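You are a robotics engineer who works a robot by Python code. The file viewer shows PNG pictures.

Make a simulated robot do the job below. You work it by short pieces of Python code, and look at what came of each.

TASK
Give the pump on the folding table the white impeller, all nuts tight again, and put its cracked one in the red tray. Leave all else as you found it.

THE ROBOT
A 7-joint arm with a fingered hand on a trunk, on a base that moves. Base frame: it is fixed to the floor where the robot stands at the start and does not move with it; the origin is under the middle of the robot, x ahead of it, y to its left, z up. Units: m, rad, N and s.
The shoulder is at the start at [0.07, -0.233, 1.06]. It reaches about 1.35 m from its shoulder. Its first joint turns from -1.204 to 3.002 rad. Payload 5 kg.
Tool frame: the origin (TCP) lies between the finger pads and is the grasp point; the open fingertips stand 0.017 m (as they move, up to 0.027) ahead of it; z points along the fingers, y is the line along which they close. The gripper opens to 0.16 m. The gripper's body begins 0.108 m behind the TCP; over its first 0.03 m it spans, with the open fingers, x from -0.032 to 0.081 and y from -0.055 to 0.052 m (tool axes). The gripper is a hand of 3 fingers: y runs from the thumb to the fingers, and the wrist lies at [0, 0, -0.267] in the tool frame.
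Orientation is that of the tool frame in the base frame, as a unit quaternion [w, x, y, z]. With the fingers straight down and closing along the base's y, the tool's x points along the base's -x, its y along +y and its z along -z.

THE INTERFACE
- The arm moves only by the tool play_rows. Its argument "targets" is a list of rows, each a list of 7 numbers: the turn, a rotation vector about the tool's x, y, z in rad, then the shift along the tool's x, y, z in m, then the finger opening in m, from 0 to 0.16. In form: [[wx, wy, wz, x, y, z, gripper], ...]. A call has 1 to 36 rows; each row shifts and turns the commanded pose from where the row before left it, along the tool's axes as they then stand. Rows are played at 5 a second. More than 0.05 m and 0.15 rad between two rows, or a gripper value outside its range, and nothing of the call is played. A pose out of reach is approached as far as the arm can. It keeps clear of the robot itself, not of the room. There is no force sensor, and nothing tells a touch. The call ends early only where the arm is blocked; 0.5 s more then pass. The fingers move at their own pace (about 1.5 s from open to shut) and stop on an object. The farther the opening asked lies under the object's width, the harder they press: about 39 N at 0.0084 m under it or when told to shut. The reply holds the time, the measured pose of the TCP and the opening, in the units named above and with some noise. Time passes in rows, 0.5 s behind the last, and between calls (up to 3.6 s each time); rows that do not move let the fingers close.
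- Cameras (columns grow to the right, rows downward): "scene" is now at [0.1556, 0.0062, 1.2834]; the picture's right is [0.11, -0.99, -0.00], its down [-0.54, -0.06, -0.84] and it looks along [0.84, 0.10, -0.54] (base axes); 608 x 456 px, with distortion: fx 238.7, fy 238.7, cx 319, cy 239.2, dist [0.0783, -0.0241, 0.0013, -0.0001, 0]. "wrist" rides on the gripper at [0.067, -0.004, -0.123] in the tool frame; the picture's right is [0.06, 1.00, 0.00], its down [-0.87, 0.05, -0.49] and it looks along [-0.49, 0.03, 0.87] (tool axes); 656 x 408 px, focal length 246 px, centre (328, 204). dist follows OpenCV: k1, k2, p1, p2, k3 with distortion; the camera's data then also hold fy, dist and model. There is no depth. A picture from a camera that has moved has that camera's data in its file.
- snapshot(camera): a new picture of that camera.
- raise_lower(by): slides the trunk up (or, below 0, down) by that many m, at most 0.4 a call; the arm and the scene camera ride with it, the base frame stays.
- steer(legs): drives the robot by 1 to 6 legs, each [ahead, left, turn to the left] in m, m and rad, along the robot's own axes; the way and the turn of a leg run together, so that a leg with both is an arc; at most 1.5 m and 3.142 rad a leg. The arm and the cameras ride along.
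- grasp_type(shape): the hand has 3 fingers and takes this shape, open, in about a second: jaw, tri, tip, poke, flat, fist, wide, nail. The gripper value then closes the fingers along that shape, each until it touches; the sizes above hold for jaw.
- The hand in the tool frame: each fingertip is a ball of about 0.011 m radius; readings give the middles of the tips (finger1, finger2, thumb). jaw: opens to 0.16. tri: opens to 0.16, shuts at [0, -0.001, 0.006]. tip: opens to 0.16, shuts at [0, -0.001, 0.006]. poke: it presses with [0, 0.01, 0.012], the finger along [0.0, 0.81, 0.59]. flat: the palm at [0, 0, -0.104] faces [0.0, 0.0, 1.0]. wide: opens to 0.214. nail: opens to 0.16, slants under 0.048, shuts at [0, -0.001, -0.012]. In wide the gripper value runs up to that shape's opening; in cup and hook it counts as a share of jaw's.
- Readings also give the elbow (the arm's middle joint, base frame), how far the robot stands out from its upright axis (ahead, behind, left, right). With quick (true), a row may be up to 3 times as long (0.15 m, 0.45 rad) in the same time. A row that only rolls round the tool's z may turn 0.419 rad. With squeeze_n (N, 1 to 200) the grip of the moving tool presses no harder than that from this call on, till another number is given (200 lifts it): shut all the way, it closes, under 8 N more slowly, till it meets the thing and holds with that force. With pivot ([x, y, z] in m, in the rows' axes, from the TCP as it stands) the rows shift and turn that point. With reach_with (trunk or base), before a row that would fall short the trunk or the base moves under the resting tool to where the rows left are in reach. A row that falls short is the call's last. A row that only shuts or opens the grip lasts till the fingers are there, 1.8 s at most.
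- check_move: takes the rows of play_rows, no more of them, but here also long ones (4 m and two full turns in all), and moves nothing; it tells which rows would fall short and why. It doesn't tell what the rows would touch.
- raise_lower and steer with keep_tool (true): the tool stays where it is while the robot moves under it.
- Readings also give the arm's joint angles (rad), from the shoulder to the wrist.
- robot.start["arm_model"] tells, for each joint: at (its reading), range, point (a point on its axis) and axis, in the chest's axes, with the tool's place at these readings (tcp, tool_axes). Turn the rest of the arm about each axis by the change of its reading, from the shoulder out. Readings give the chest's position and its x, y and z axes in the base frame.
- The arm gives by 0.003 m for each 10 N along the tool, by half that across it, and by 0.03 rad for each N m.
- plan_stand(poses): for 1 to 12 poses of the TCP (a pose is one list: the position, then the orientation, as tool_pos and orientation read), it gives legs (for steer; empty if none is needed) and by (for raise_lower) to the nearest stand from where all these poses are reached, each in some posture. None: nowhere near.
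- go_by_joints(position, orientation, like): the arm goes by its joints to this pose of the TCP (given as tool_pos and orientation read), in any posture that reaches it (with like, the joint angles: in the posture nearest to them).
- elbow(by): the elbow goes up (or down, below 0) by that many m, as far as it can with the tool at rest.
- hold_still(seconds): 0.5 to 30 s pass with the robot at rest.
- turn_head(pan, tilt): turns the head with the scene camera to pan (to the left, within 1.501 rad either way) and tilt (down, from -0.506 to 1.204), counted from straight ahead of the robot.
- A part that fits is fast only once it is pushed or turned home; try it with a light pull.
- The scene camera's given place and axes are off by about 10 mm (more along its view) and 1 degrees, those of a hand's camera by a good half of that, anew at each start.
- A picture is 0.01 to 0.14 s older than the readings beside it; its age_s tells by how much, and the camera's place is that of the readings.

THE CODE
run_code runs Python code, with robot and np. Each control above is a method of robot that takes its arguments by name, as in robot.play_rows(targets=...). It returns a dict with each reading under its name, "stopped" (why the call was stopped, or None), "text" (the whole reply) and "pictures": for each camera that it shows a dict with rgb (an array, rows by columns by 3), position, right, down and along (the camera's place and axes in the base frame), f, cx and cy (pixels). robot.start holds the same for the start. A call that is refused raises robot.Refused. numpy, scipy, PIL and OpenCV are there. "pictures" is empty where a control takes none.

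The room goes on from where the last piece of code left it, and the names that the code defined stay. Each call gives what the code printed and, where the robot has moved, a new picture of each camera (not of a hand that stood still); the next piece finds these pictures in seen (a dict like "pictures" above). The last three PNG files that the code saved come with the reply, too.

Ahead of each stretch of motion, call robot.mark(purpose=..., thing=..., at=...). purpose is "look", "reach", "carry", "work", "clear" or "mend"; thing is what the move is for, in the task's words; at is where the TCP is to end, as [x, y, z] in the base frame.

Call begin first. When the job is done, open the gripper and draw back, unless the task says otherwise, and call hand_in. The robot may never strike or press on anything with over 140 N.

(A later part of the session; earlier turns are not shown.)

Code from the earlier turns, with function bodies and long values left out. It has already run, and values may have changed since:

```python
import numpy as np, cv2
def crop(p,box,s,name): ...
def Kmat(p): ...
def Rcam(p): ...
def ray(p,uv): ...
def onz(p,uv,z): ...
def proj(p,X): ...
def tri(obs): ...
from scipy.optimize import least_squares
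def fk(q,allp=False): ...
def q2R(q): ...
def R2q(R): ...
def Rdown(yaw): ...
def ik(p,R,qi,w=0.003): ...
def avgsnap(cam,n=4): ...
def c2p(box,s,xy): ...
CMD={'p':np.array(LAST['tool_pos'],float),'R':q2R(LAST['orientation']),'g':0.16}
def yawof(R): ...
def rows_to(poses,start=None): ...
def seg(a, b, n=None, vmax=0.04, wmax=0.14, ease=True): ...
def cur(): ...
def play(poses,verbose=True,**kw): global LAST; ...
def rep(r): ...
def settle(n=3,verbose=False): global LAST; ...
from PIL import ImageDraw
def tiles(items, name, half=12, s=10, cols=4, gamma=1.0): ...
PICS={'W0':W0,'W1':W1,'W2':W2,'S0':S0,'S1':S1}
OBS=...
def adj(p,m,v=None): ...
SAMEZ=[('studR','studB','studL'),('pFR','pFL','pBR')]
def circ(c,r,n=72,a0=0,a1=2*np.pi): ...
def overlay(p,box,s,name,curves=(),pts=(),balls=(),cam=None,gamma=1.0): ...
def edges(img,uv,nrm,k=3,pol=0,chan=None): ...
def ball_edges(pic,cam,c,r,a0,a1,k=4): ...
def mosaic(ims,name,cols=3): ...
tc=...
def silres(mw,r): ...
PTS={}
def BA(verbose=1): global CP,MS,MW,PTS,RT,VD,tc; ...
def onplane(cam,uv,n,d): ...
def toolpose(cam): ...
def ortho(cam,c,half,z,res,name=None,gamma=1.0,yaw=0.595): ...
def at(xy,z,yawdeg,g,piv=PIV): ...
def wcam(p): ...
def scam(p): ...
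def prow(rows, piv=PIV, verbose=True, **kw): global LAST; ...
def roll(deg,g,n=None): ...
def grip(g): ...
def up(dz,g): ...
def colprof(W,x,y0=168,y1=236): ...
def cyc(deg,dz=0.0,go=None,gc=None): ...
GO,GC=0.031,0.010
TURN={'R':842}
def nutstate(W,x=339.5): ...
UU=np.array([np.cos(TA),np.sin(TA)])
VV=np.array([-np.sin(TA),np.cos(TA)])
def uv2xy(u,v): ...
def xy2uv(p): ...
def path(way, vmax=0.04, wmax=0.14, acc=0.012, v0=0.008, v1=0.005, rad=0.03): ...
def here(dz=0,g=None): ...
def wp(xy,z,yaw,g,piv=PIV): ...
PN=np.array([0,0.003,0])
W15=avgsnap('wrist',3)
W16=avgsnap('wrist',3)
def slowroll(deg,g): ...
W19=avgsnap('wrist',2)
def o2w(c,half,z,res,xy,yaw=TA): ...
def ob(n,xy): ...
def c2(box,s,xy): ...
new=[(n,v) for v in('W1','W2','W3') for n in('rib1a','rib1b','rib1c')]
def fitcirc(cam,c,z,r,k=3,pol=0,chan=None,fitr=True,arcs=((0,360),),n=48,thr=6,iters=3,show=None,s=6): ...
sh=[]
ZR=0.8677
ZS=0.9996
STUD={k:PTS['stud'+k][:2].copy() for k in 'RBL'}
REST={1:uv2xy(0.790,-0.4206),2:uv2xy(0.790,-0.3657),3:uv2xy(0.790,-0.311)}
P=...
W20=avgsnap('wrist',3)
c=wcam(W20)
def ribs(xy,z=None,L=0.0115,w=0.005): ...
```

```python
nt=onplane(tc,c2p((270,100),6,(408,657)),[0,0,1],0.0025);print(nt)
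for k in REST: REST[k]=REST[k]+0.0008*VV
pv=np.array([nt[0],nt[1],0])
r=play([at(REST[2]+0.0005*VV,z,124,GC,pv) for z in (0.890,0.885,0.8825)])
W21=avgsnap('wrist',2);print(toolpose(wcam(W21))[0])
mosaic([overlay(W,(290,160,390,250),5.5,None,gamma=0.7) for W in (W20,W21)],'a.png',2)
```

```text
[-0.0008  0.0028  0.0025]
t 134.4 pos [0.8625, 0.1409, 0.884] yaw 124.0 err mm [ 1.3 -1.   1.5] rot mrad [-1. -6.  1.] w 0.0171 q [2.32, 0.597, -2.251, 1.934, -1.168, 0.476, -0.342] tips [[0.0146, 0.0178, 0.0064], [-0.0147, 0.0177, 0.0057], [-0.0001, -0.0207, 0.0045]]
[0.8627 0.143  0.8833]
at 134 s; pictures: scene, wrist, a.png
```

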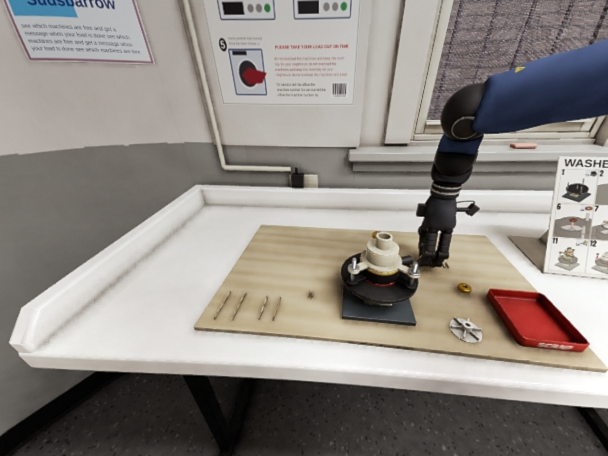

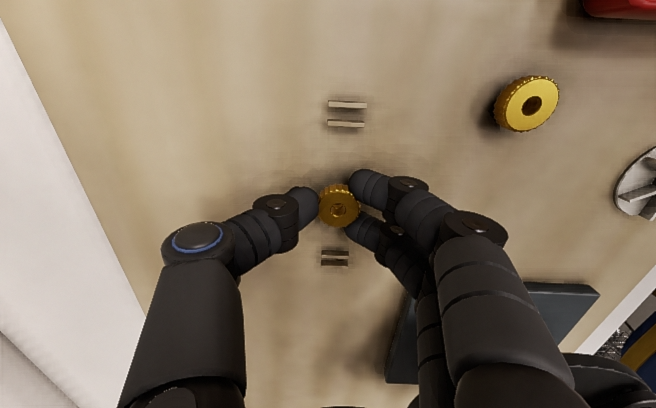

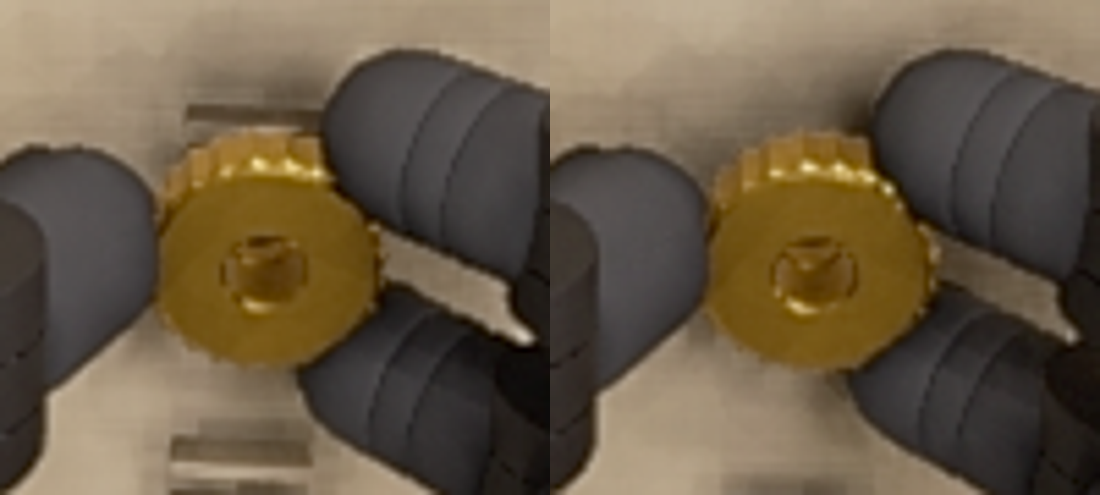

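```python
robot.mark(purpose='clear',thing='front left nut',at=[*map(float,REST[2]),0.884])
r=prow(grip(0.036))
W22=avgsnap('wrist',2)
robot.mark(purpose='reach',thing='back nut',at=[*map(float,STUD['B']),0.996])
P=path([here(),(CMD['p']+[0,0,0.04],124,0.038),wp(REST[2],1.06,160,0.038,PN),wp(STUD['B'],1.06,191,0.038,PN),wp(STUD['B'],0.9965,191,0.038,PN)],v0=0.012,acc=0.012,v1=0.006,rad=0.04)
print(len(P),[np.r_[xy2uv(p[0]),p[0][2]].round(3).tolist() for p in P])
r=play(P)
W23=avgsnap('wrist',3);c=wcam(W23);print(toolpose(c)[0])
cv=[circ([*STUD['B'],0.9937],0.0135),circ([*STUD['B'],ZS],0.0033,24)]
mosaic([overlay(W22,(290,160,390,250),5.5,None,gamma=0.7),overlay(W23,(290,160,390,250),5.5,None,cv,cam=c,gamma=0.7)],'a.png',2)
```

```text
t 135.5 pos [0.8614, 0.1413, 0.8828] yaw 124.0 err mm [ 0.2 -0.6  0.3] rot mrad [-1. -6.  1.] w 0.0357 q [2.32, 0.599, -2.251, 1.936, -1.166, 0.473, -0.342] tips [[0.0153, 0.0292, 0.007], [-0.015, 0.0274, 0.0061], [-0.0001, -0.0302, 0.0051]]
14 [[0.793, -0.365, 0.894], [0.793, -0.365, 0.917], [0.793, -0.365, 0.949], [0.793, -0.364, 0.978], [0.793, -0.364, 1.008], [0.792, -0.363, 1.037], [0.787, -0.352, 1.057], [0.771, -0.321, 1.06], [0.753, -0.286, 1.06], [0.736, -0.252, 1.06], [0.721, -0.222, 1.048], [0.719, -0.218, 1.019], [0.719, -0.218, 1.002], [0.719, -0.218, 0.996]]
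t 138.8 pos [0.7164, 0.2214, 0.9959] yaw -169.1 err mm [-1.3 -0.6 -0.6] rot mrad [ 0. -2. -2.] w 0.037 q [2.492, 0.41, -2.145, 2.002, -1.087, 0.682, -1.22] tips [[0.0153, 0.0292, 0.007], [-0.0146, 0.029, 0.0061], [0.0002, -0.0308, 0.0045]]
[0.7167 0.2202 0.995 ]
at 139 s; pictures: scene, wrist, a.png
```

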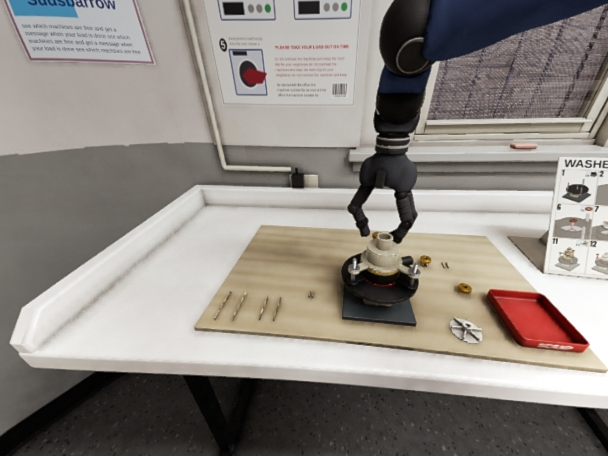

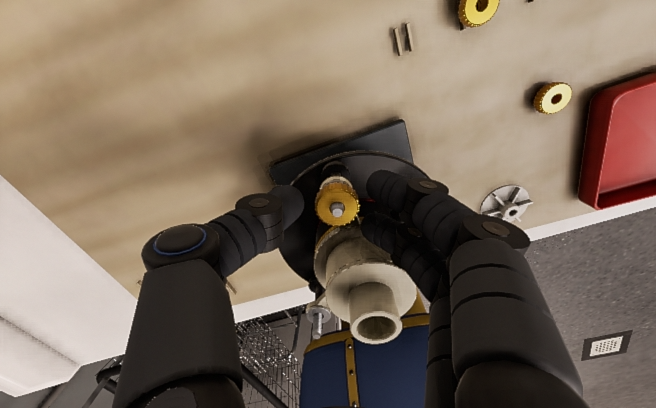

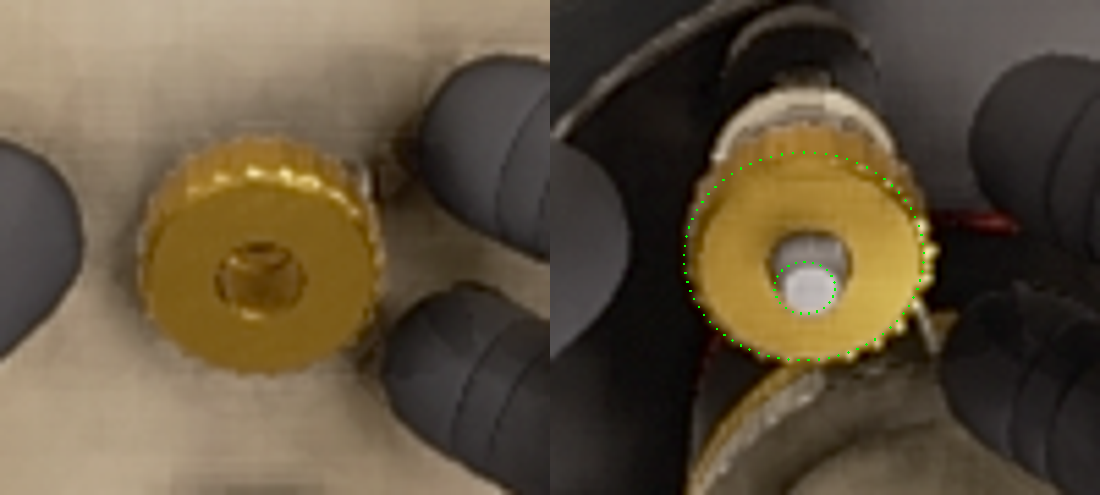

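```python
x=onplane(tc,c2p((290,160),5.5,(810-550,291)),[0,0,1],0.9957-ZS);print(x)
robot.mark(purpose='work',thing='back nut',at=[*map(float,STUD['B']),1.0])
r=prow([[0,0,0,x[0],x[1]-0.003,0,0.031]]+grip(GC)+slowroll(69,GC),piv=PN,squeeze_n=30)
W24=avgsnap('wrist',2);nutstate(W24)
TURN['B']=69
for k in range(4):
    rows=[]
    for j in range(3): rows+=cyc(70,0.0002)+up(0.0001,GC)
    r=prow(rows,piv=PN,squeeze_n=20);TURN['B']+=210
    W25=avgsnap('wrist',2);nutstate(W25)
    if r['stopped'] or r['gripper_width']<0.014: break
else:
    r=prow(cyc(70,0.0002)+up(0.004,GC),piv=PN,squeeze_n=20);TURN['B']+=70
    W26=avgsnap('wrist',2);nutstate(W26)
mosaic([overlay(W,(310,165,370,235),6,None,gamma=0.7) for W in (W24,W25,W26)],'a.png',3)
```

```text
[ 0.0006  0.0021 -0.0039]
t 141.3 pos [0.7149, 0.2192, 0.9967] yaw -100.1 err mm [-0.8 -1.3  0.2] rot mrad [-4. -1. -2.] w 0.02 q [2.534, 0.384, -2.206, 2.007, -1.019, 0.707, -2.405] tips [[0.0146, 0.0184, 0.0051], [-0.0148, 0.0176, 0.0046], [-0.0001, -0.0201, 0.004]]
[(164.6, -14, -13), (176.5, 61, 49), (179.5, -40, -35), (181.5, -14, -17), (182.8, 13, -3), (188.7, 9, 3), (190.7, 71, 77), (202.5, -102, -79), (204.8, 18, 29), (208.6, 80, 88), (217.3, -2, -21), (225.7, -114, -98)]
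t 152.8 pos [0.7155, 0.2217, 0.997] yaw -99.8 err mm [-0.2  1.2 -0.4] rot mrad [-3. -3.  3.] w 0.0164 q [2.525, 0.389, -2.192, 2.005, -1.033, 0.702, -2.414] tips [[0.0146, 0.0175, 0.005], [-0.0148, 0.0198, 0.0064], [0.0005, -0.0191, 0.0045]]
[(166.0, -9, -7), (178.5, 55, 43), (181.5, -43, -37), (182.6, 8, 13), (183.7, -23, -25), (185.5, 22, 5), (186.8, -2, -14), (193.5, 98, 104), (204.6, -96, -73), (206.8, 13, 26), (210.5, 96, 103), (218.6, -1, -18), (227.7, -111, -96)]
t 163.8 pos [0.7157, 0.2215, 0.9971] yaw -99.7 err mm [ 0.   1.  -1.2] rot mrad [-0. -3.  6.] w 0.0161 q [2.529, 0.387, -2.196, 2.004, -1.03, 0.707, -2.419] tips [[0.0153, 0.0162, 0.0052], [-0.0148, 0.0189, 0.0071], [0.0005, -0.0191, 0.0045]]
[(165.6, -11, -9), (178.5, 55, 43), (181.4, -48, -42), (182.5, 16, 22), (183.7, -32, -33), (185.6, 31, 13), (191.7, 14, 9), (193.5, 85, 91), (205.3, -81, -62), (207.4, 7, 19), (210.5, 97, 105), (218.5, -3, -19), (228.3, -97, -85)]
t 175.4 pos [0.7165, 0.2197, 0.9994] yaw -99.6 err mm [ 0.8 -0.8  0.2] rot mrad [ 2. -6.  8.] w 0.0179 q [2.525, 0.394, -2.187, 2.005, -1.04, 0.702, -2.423] tips [[0.0153, 0.0162, 0.0052], [-0.0155, 0.0183, 0.0064], [0.0008, -0.0195, 0.0036]]
[(164.7, -11, -9), (177.4, 58, 46), (180.2, -29, -22), (182.6, -19, -21), (184.5, 38, 18), (185.9, -1, -14), (192.5, 101, 100), (203.7, -84, -70), (208.5, 88, 97), (214.7, -5, -17), (216.3, 1, -19), (226.7, -111, -99)]
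t 187.1 pos [0.7156, 0.2211, 0.9993] yaw -99.8 err mm [-0.1  0.6 -0.8] rot mrad [-4. -1.  3.] w 0.0182 q [2.527, 0.391, -2.189, 2.004, -1.04, 0.707, -2.417] tips [[0.0153, 0.0178, 0.0042], [-0.0155, 0.0183, 0.0064], [-0.0003, -0.0194, 0.0049]]
[(176.3, 57, 46), (179.1, -30, -23), (181.9, -16, -20), (183.6, 39, 19), (189.6, 9, 3), (191.8, 68, 72), (203.5, -101, -85), (207.4, 108, 120), (215.4, -38, -59), (216.6, 37, 17), (226.7, -119, -101)]
t 191.2 pos [0.7155, 0.2211, 1.0033] yaw -100.0 err mm [-0.2  0.6 -1. ] rot mrad [ 1. -2.  0.] w 0.0155 q [2.531, 0.393, -2.185, 2.0, -1.044, 0.712, -2.421] tips [[0.015, 0.0167, 0.005], [-0.0154, 0.0197, 0.0075], [-0.0003, -0.0194, 0.0049]]
[(174.6, 55, 44), (177.5, -52, -46), (180.5, -28, -27), (184.3, 30, 14), (190.6, 13, 9), (192.7, 67, 80), (203.8, -48, -38), (205.6, 63, 83), (213.5, -96, -109), (216.4, 103, 94), (226.7, -109, -96)]
at 191 s; pictures: scene, wrist, a.png
```

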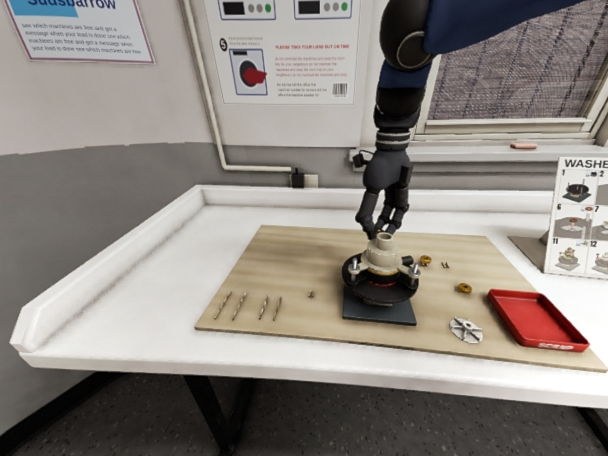

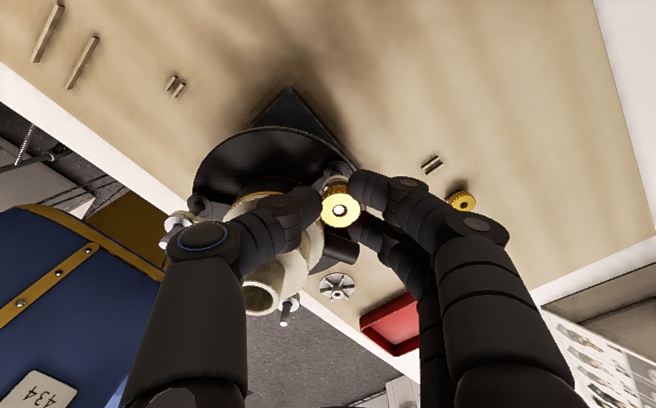

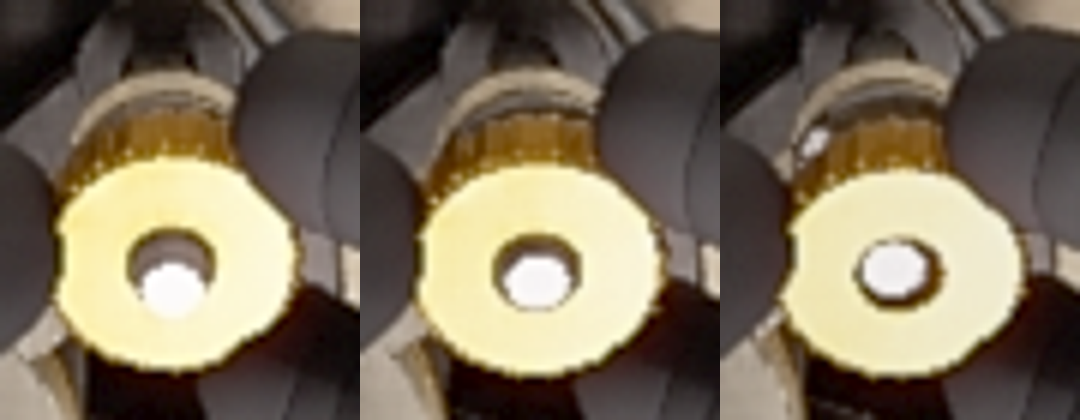

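```python
robot.mark(purpose='carry',thing='back nut',at=[*map(float,REST[3]),0.883])
pv=np.array([-0.0008,0.003,0])
P=path([here(),here(0.045),wp(uv2xy(0.80,-0.30),1.04,190,GC,pv),wp(REST[3],0.96,150,GC,pv),wp(REST[3],0.896,150,GC,pv)],v0=0.005,acc=0.008,v1=0.007,rad=0.02)
print(len(P),[np.r_[xy2uv(p[0]),p[0][2],np.degrees(yawof(p[1]))].round(3).tolist() for p in P])
r=play(P)
W27=avgsnap('wrist',3);c=wcam(W27);print(toolpose(c)[0])
overlay(W27,(270,100,410,290),6,'a.png',ribs(REST[1])+ribs(REST[3])+[circ([*REST[2],0.882],0.0135)],cam=c,gamma=0.8)
```

```text
21 [[0.716, -0.219, 1.009, -100.0], [0.716, -0.219, 1.022, -100.0], [0.717, -0.219, 1.042, -100.631], [0.724, -0.225, 1.048, -106.166], [0.733, -0.234, 1.048, -113.368], [0.742, -0.242, 1.046, -121.155], [0.752, -0.251, 1.045, -128.941], [0.761, -0.26, 1.044, -136.728], [0.771, -0.269, 1.043, -144.514], [0.78, -0.278, 1.042, -152.301], [0.79, -0.286, 1.041, -160.087], [0.799, -0.295, 1.04, -167.874], [0.801, -0.299, 1.029, -175.66], [0.799, -0.302, 1.013, 176.553], [0.797, -0.304, 0.998, 168.767], [0.795, -0.306, 0.982, 160.981], [0.794, -0.309, 0.967, 153.389], [0.793, -0.31, 0.94, 150.0], [0.793, -0.31, 0.917, 150.0], [0.793, -0.31, 0.903, 150.0], [0.793, -0.31, 0.896, 150.0]]
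t 195.8 pos [0.8306, 0.1885, 0.897] yaw 150.1 err mm [0.3 0.4 1. ] rot mrad [-2. -6.  2.] w 0.0173 q [2.285, 0.536, -2.162, 1.916, -1.194, 0.49, -0.728] tips [[0.015, 0.0179, 0.0051], [-0.0149, 0.0209, 0.006], [0.0, -0.0182, 0.0038]]
[0.8308 0.1881 0.8965]
at 196 s; pictures: scene, wrist, a.png
```

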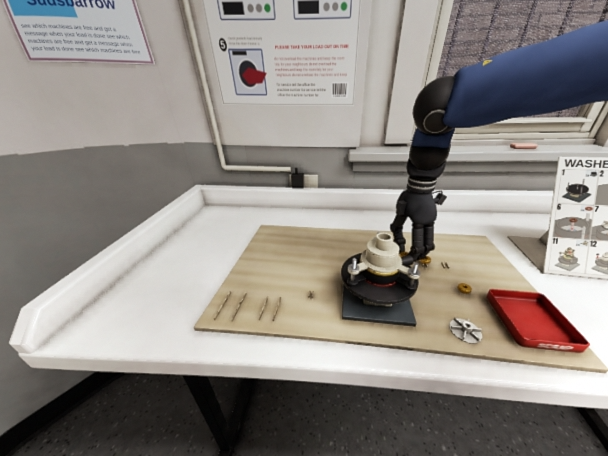

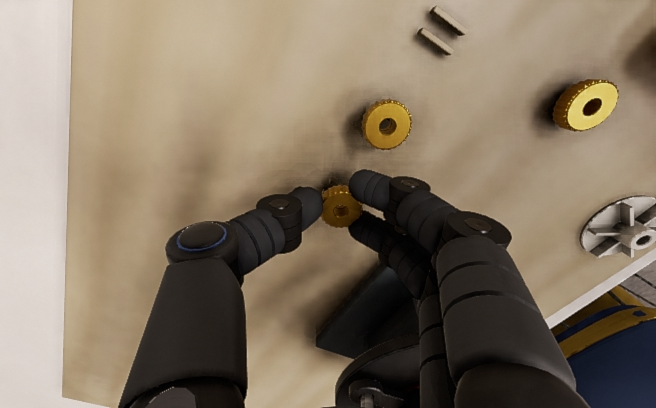

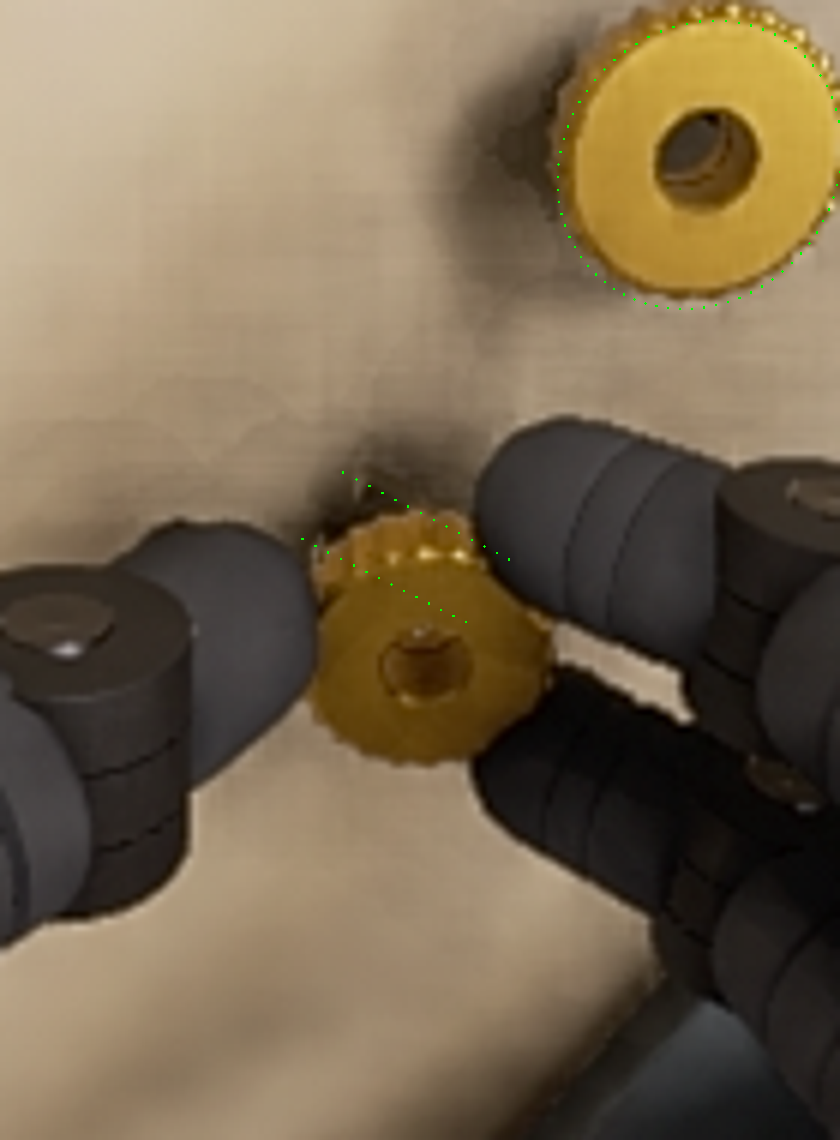

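```python
nt=onplane(tc,c2p((270,100),6,(426,665)),[0,0,1],0.0015);print(nt)
pv=np.array([nt[0],nt[1],0])
r=play([at(REST[3],z,150,GC,pv) for z in (0.889,0.8845,0.882)])
W28=avgsnap('wrist',2)
robot.mark(purpose='clear',thing='back nut',at=[*map(float,REST[3]),0.883])
r=prow(grip(0.036))
W29=avgsnap('wrist',2)
PC=PTS['top'][:2].copy()
robot.mark(purpose='reach',thing='pump cover',at=[*map(float,PC),1.026])
P=path([here(),(CMD['p']+[0,0,0.04],150,0.038),wp(uv2xy(0.79,-0.30),1.075,100,0.042,PN),wp(PC,1.08,40,0.044,PN),wp(PC,1.06,35,0.044,PN)],v0=0.012,acc=0.012,v1=0.008,rad=0.04)
print(len(P),[np.r_[xy2uv(p[0]),p[0][2],np.degrees(yawof(p[1]))].round(3).tolist() for p in P])
r=play(P)
W30=avgsnap('wrist',4);c=wcam(W30);print(toolpose(c)[0])
mosaic([overlay(W,(290,160,390,250),5.5,None,gamma=0.7) for W in (W28,W29)],'a.png',2)
overlay(W30,(230,90,440,270),5,'b.png',[circ([*STUD[k],ZS],0.0033,20) for k in 'RLB']+[circ([*PC,1.0304],0.012)],cam=c,gamma=0.8)
```

```text
[-0.001   0.0046  0.0015]
t 196.9 pos [0.8329, 0.1884, 0.8854] yaw 150.1 err mm [ 1.6 -1.   3.4] rot mrad [ 1. -4.  2.] w 0.0174 q [2.267, 0.536, -2.164, 1.916, -1.185, 0.473, -0.728] tips [[0.015, 0.0179, 0.0051], [-0.0143, 0.0205, 0.0061], [0.0, -0.0182, 0.0038]]
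t 198.0 pos [0.8325, 0.1894, 0.8827] yaw 150.1 err mm [ 1.2 -0.   0.7] rot mrad [ 0. -6.  2.] w 0.0373 q [2.264, 0.538, -2.166, 1.918, -1.183, 0.468, -0.724] tips [[0.0145, 0.0275, 0.0055], [-0.0149, 0.0292, 0.0058], [0.0006, -0.0299, 0.005]]
18 [[0.795, -0.309, 0.894, 150.0], [0.795, -0.309, 0.918, 148.966], [0.794, -0.308, 0.946, 142.138], [0.794, -0.307, 0.97, 134.202], [0.794, -0.305, 0.995, 126.266], [0.793, -0.304, 1.019, 118.329], [0.793, -0.303, 1.043, 110.393], [0.791, -0.301, 1.065, 102.457], [0.779, -0.294, 1.075, 94.521], [0.76, -0.284, 1.076, 86.585], [0.741, -0.274, 1.077, 78.649], [0.722, -0.264, 1.077, 70.713], [0.703, -0.254, 1.078, 62.776], [0.684, -0.244, 1.079, 54.84], [0.665, -0.234, 1.079, 46.904], [0.651, -0.227, 1.077, 40.555], [0.648, -0.225, 1.066, 36.587], [0.648, -0.225, 1.06, 35.0]]
t 202.1 pos [0.6622, 0.1762, 1.061] yaw 35.0 err mm [-0.2 -0.5  1. ] rot mrad [-3. -3.  0.] w 0.043 q [2.538, 0.489, -1.974, 2.084, -1.239, 0.768, 1.536] tips [[0.0158, 0.0321, 0.0072], [-0.0148, 0.0333, 0.0061], [-0.0002, -0.033, 0.0054]]
[0.6624 0.1766 1.0608]
at 202 s; pictures: scene, wrist, a.png, b.png
```

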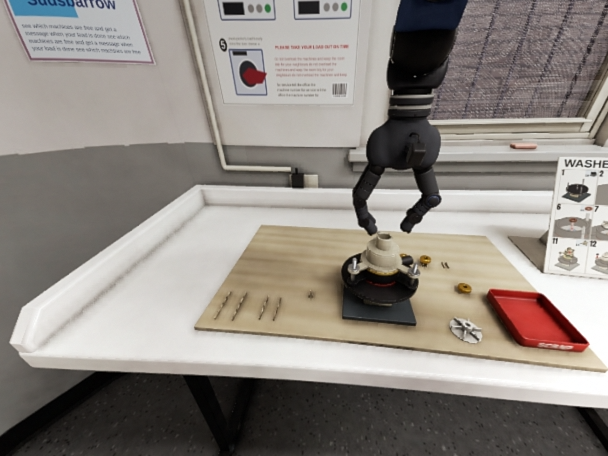

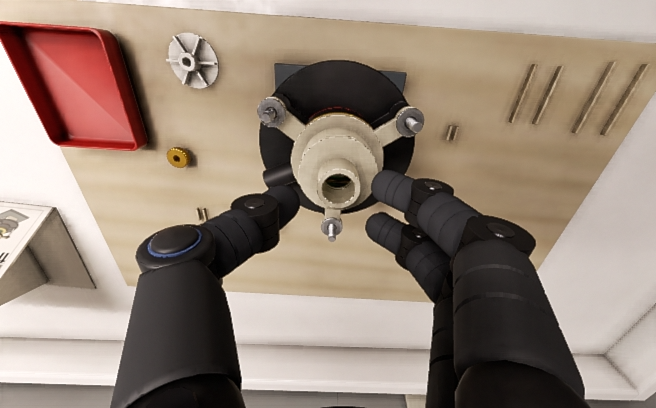

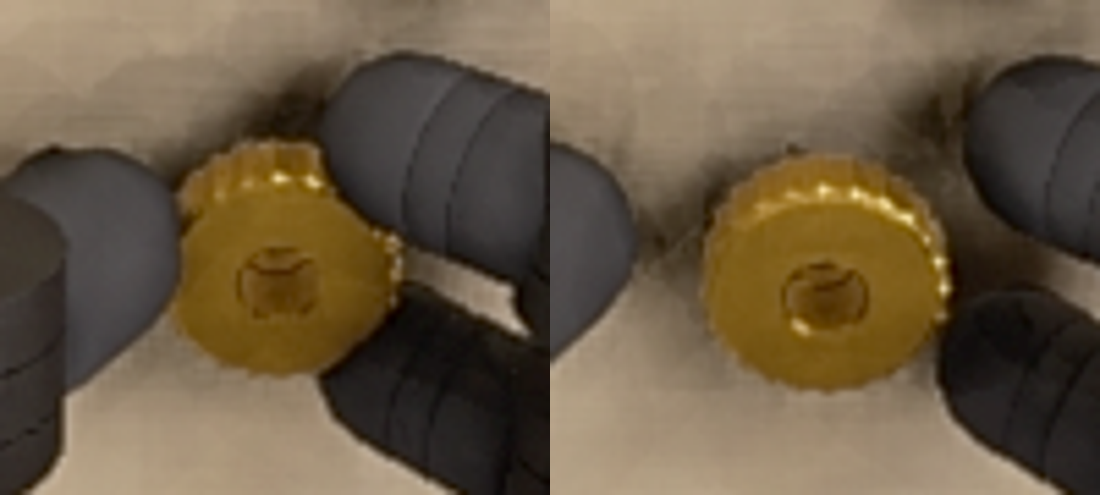

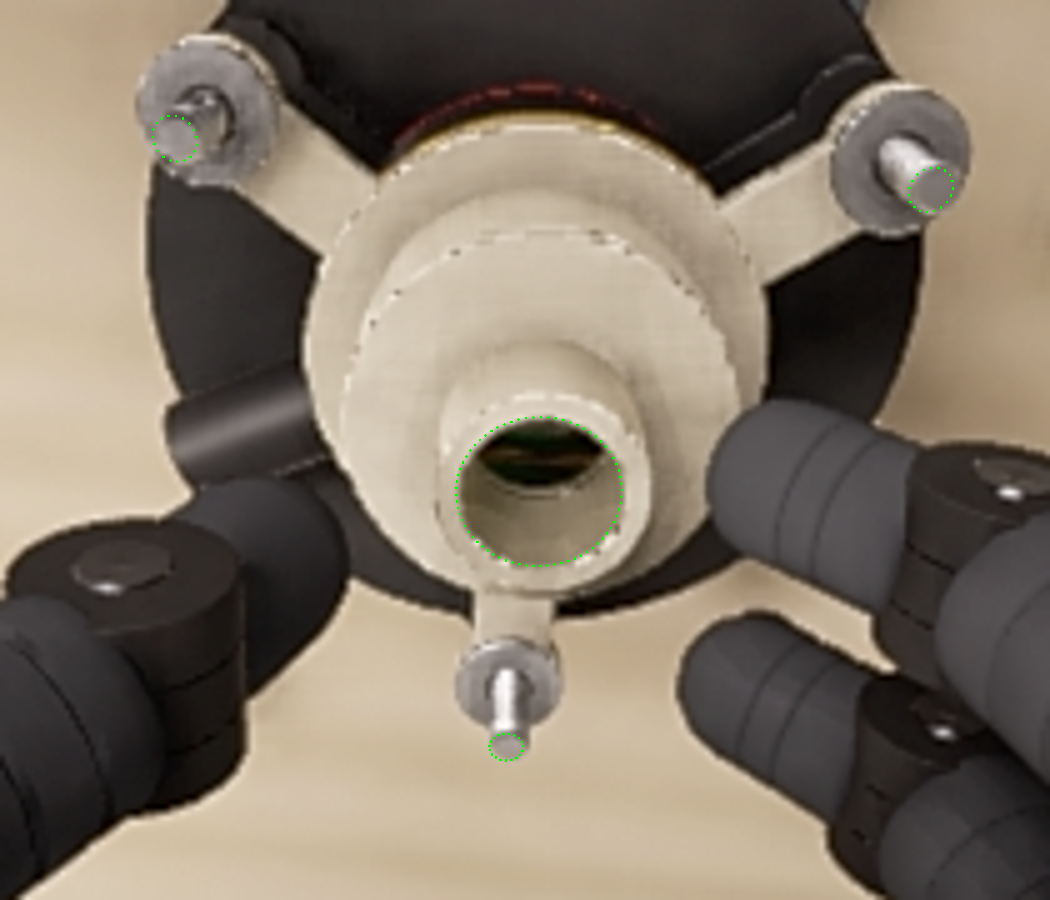

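```python
r=play([at(PC,z,35,g,PN) for z,g in ((1.048,0.044),(1.036,0.042),(1.030,0.04),(1.029,0.036),(1.029,0.012))],squeeze_n=25)
W31=avgsnap('wrist',3);c=wcam(W31);print(toolpose(c)[0])
robot.mark(purpose='carry',thing='pump cover',at=[*map(float,uv2xy(0.80,-0.04)),0.92])
r=play([at(PC,z,35,0.012,PN) for z in (1.031,1.034,1.038,1.042)])
W32=avgsnap('wrist',3);S32=avgsnap('scene',3)
mosaic([overlay(W,(220,100,460,290),2.5,None,gamma=0.8) for W in (W31,W32)],'a.png',2)
crop(S32,(330,200,440,315),9,'b.png')
```

```text
t 204.3 pos [0.6615, 0.1776, 1.0286] yaw 35.0 err mm [-0.9  0.9 -0.4] rot mrad [-3. -3.  0.] w 0.0274 q [2.494, 0.496, -1.97, 2.119, -1.218, 0.712, 1.573] tips [[0.0148, 0.0208, 0.0049], [-0.0142, 0.0226, 0.0048], [-0.0004, -0.0222, 0.0024]]
[0.6631 0.1772 1.0283]
t 205.5 pos [0.6615, 0.1768, 1.0425] yaw 35.0 err mm [-0.9  0.1  0.5] rot mrad [-3. -3.  0.] w 0.0258 q [2.513, 0.492, -1.976, 2.105, -1.222, 0.735, 1.56] tips [[0.0148, 0.0208, 0.0049], [-0.0149, 0.0223, 0.0063], [-0.0006, -0.0224, 0.0035]]
at 206 s; pictures: scene, wrist, a.png, b.png
```

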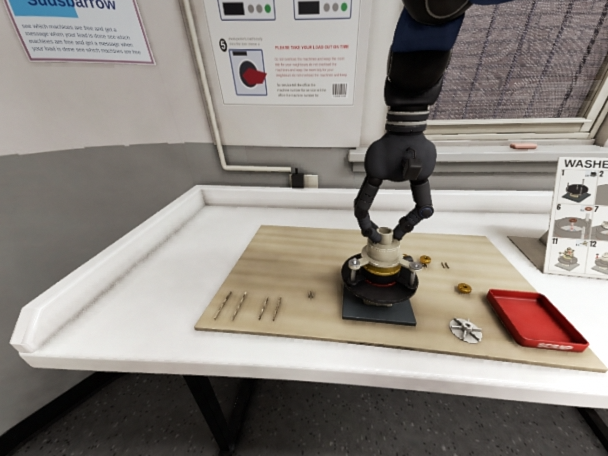

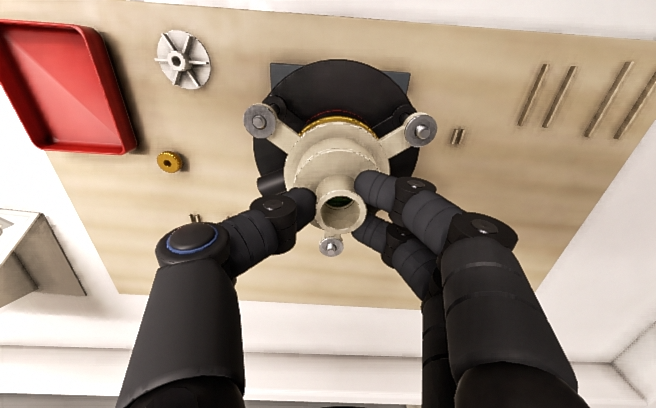

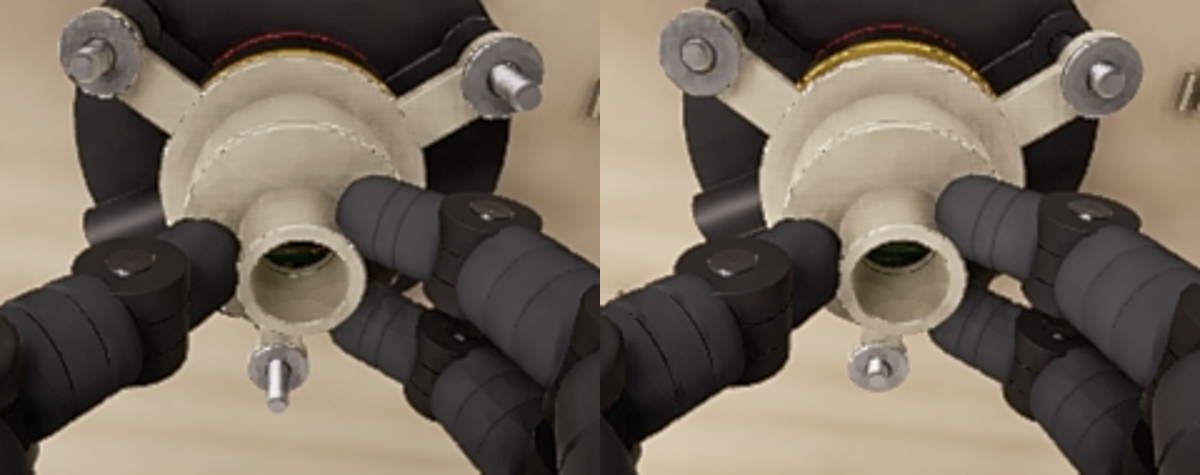

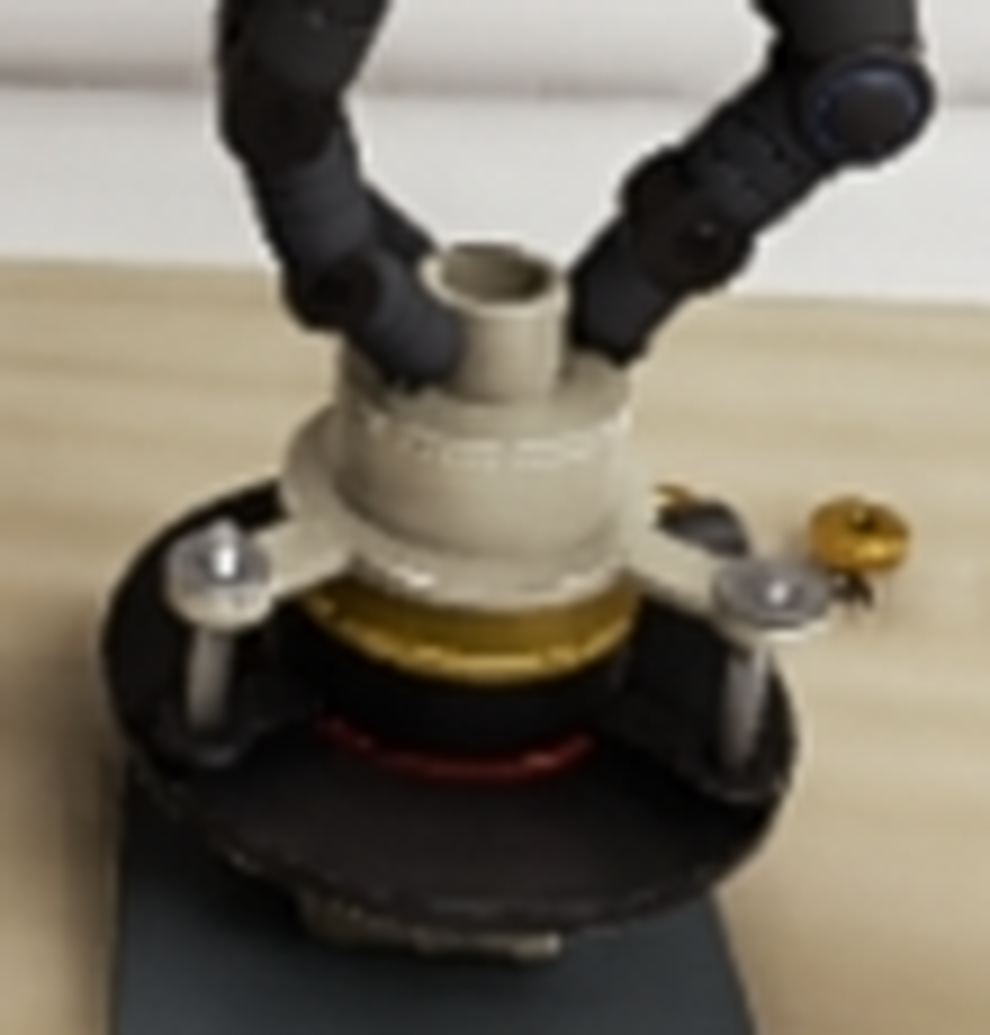

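```python
r=play([at(PC,z,35,0.012,PN) for z in (1.045,1.049,1.053,1.058,1.065,1.073,1.080,1.084)])
W33=avgsnap('wrist',3);S33=avgsnap('scene',3)
mosaic([overlay(W,(220,90,460,290),2.5,None,gamma=0.8) for W in (W32,W33)],'a.png',2)
crop(S33,(330,190,440,305),9,'b.png')
```

```text
t 207.5 pos [0.6625, 0.1772, 1.0841] yaw 35.0 err mm [0.1 0.5 0.1] rot mrad [-3. -3.  0.] w 0.0249 q [2.567, 0.483, -1.97, 2.053, -1.265, 0.808, 1.503] tips [[0.0156, 0.0211, 0.006], [-0.0153, 0.0208, 0.0053], [-0.0006, -0.0224, 0.0035]]
at 208 s; pictures: scene, wrist, a.png, b.png
```

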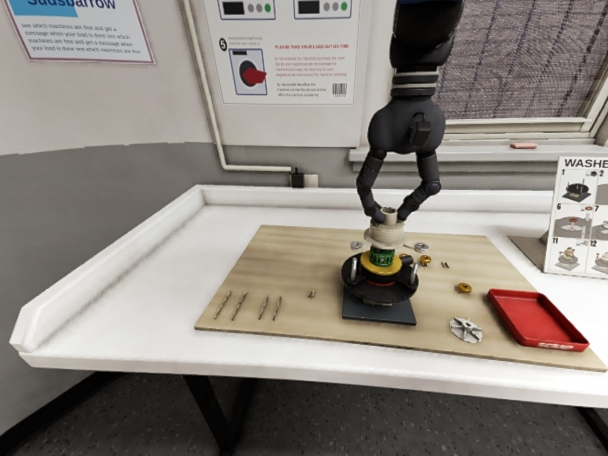

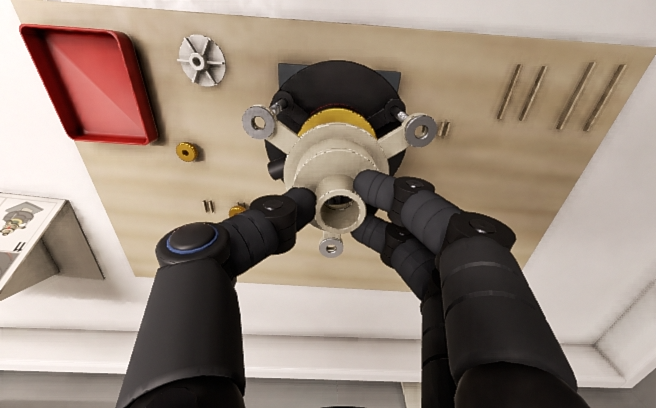

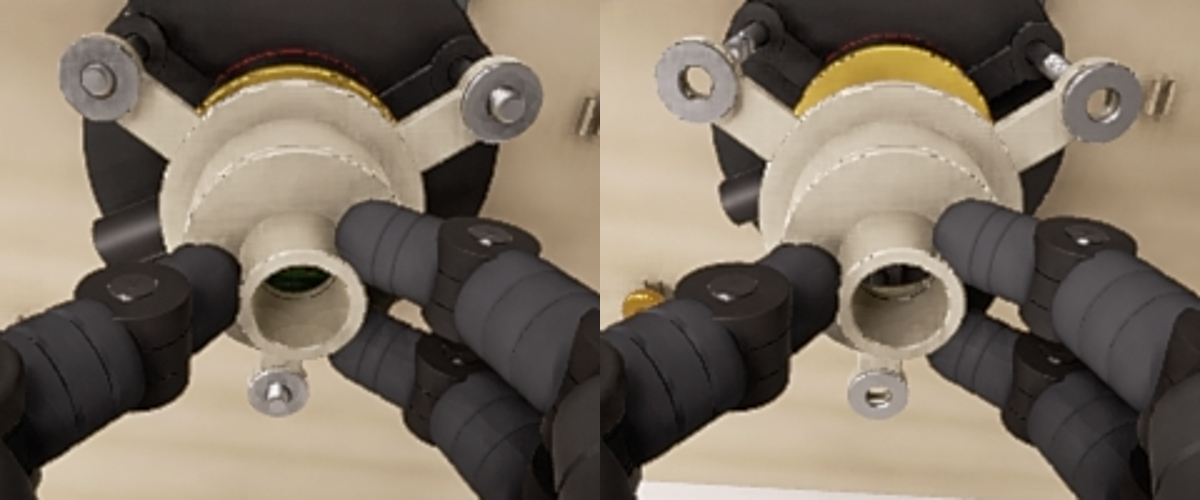

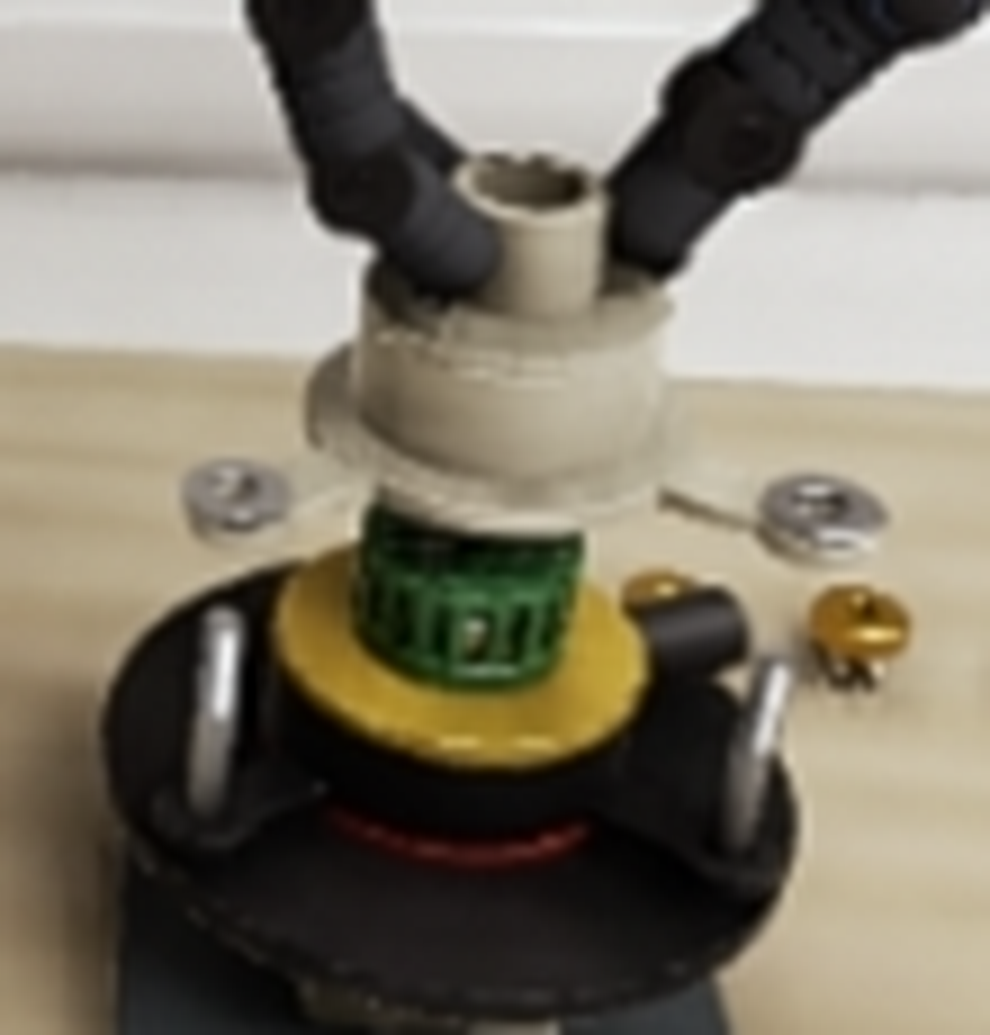

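```python
COV=uv2xy(0.80,-0.05)
P=path([here(),wp(COV,1.084,35,0.012,PN),wp(COV,0.927,35,0.012,PN)],vmax=0.028,v0=0.005,acc=0.006,v1=0.005,rad=0.05)
print(len(P))
r=play(P)
W34=avgsnap('wrist',3);S34=avgsnap('scene',4)
mosaic([overlay(W,(220,90,460,290),2.5,None,gamma=0.8) for W in (W33,W34)],'a.png',2)
crop(S34,(280,190,440,315),7,'b.png')
```

```text
18
t 211.4 pos [0.6932, 0.404, 0.9262] yaw 35.0 err mm [ 0.9 -0.5 -0.8] rot mrad [-3. -3.  0.] w 0.025 q [2.251, 0.136, -2.042, 1.689, -1.136, 0.62, 1.515] tips [[0.0156, 0.0211, 0.006], [-0.0155, 0.0205, 0.0046], [-0.0006, -0.0224, 0.0035]]
at 212 s; pictures: scene, wrist, a.png, b.png
```

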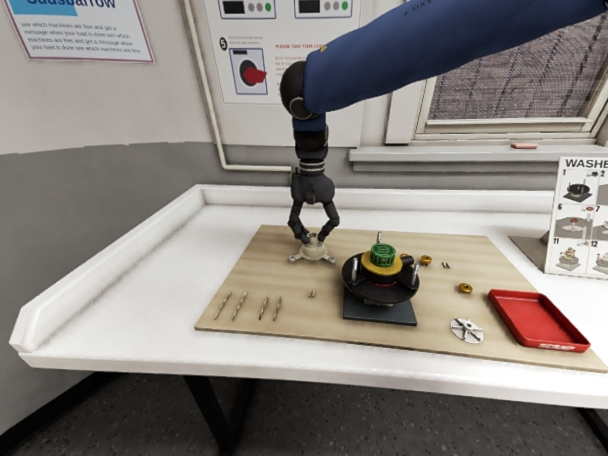

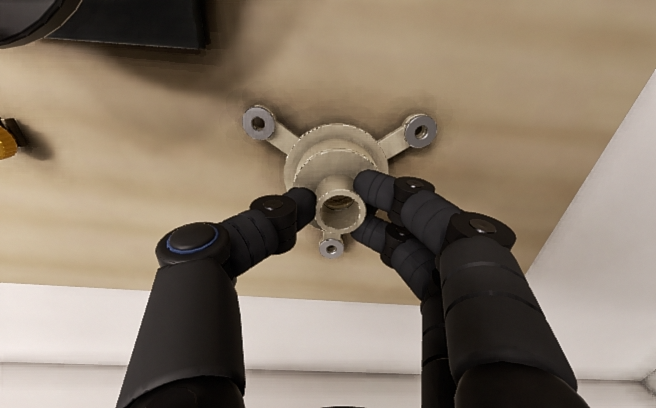

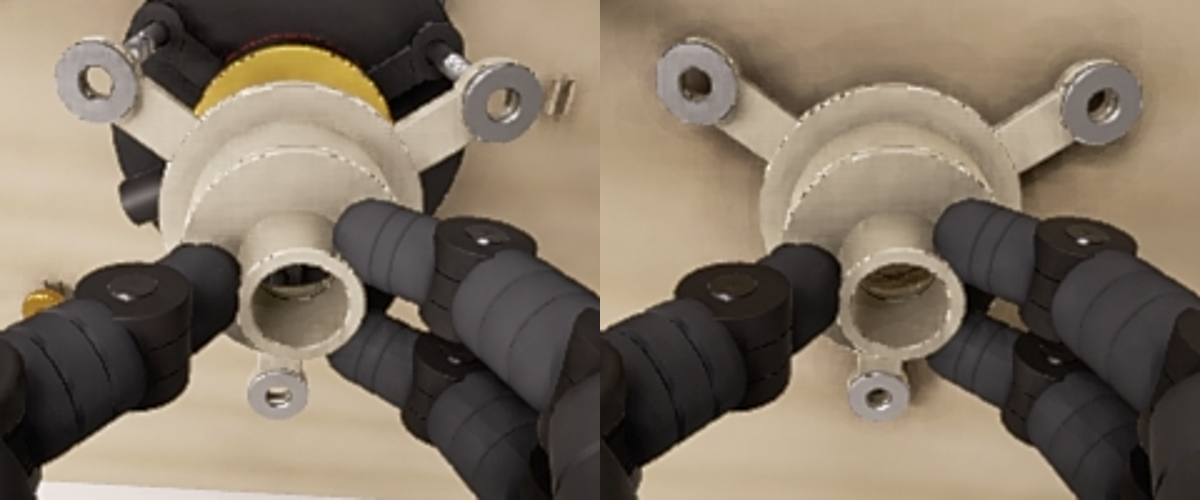

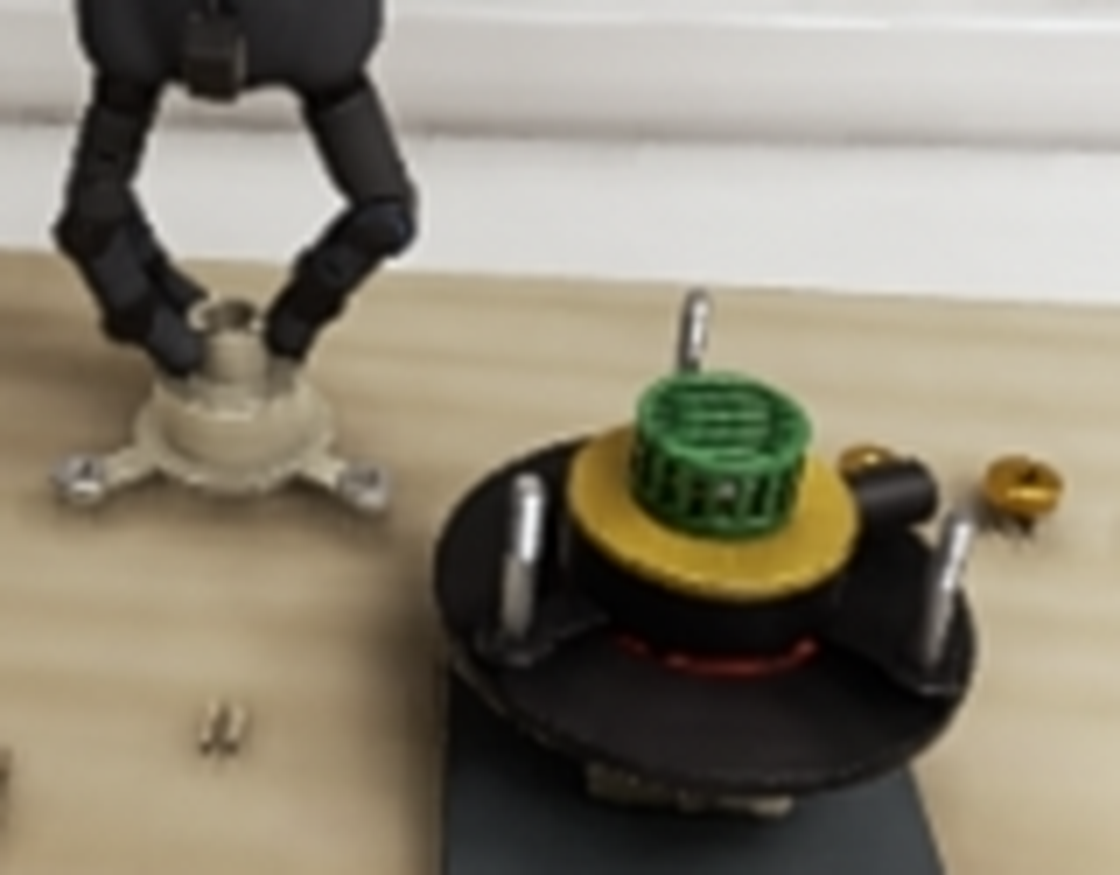

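```python
r=play([at(COV,z,35,0.012,PN) for z in (0.9235,0.921,0.919,0.9175)])
W35=avgsnap('wrist',3);print(toolpose(wcam(W35))[0])
mosaic([overlay(W,(220,90,460,290),2.5,None,gamma=0.8) for W in (W34,W35)],'a.png',2)
```

```text
t 212.7 pos [0.6932, 0.4044, 0.9202] yaw 34.9 err mm [ 0.9 -0.1  2.7] rot mrad [ 3. -1. -2.] w 0.0233 q [2.246, 0.138, -2.049, 1.696, -1.121, 0.609, 1.524] tips [[0.0153, 0.0185, 0.006], [-0.0147, 0.0187, 0.0055], [-0.0004, -0.0188, 0.0033]]
[0.6948 0.4047 0.9176]
at 213 s; pictures: scene, wrist, a.png
```

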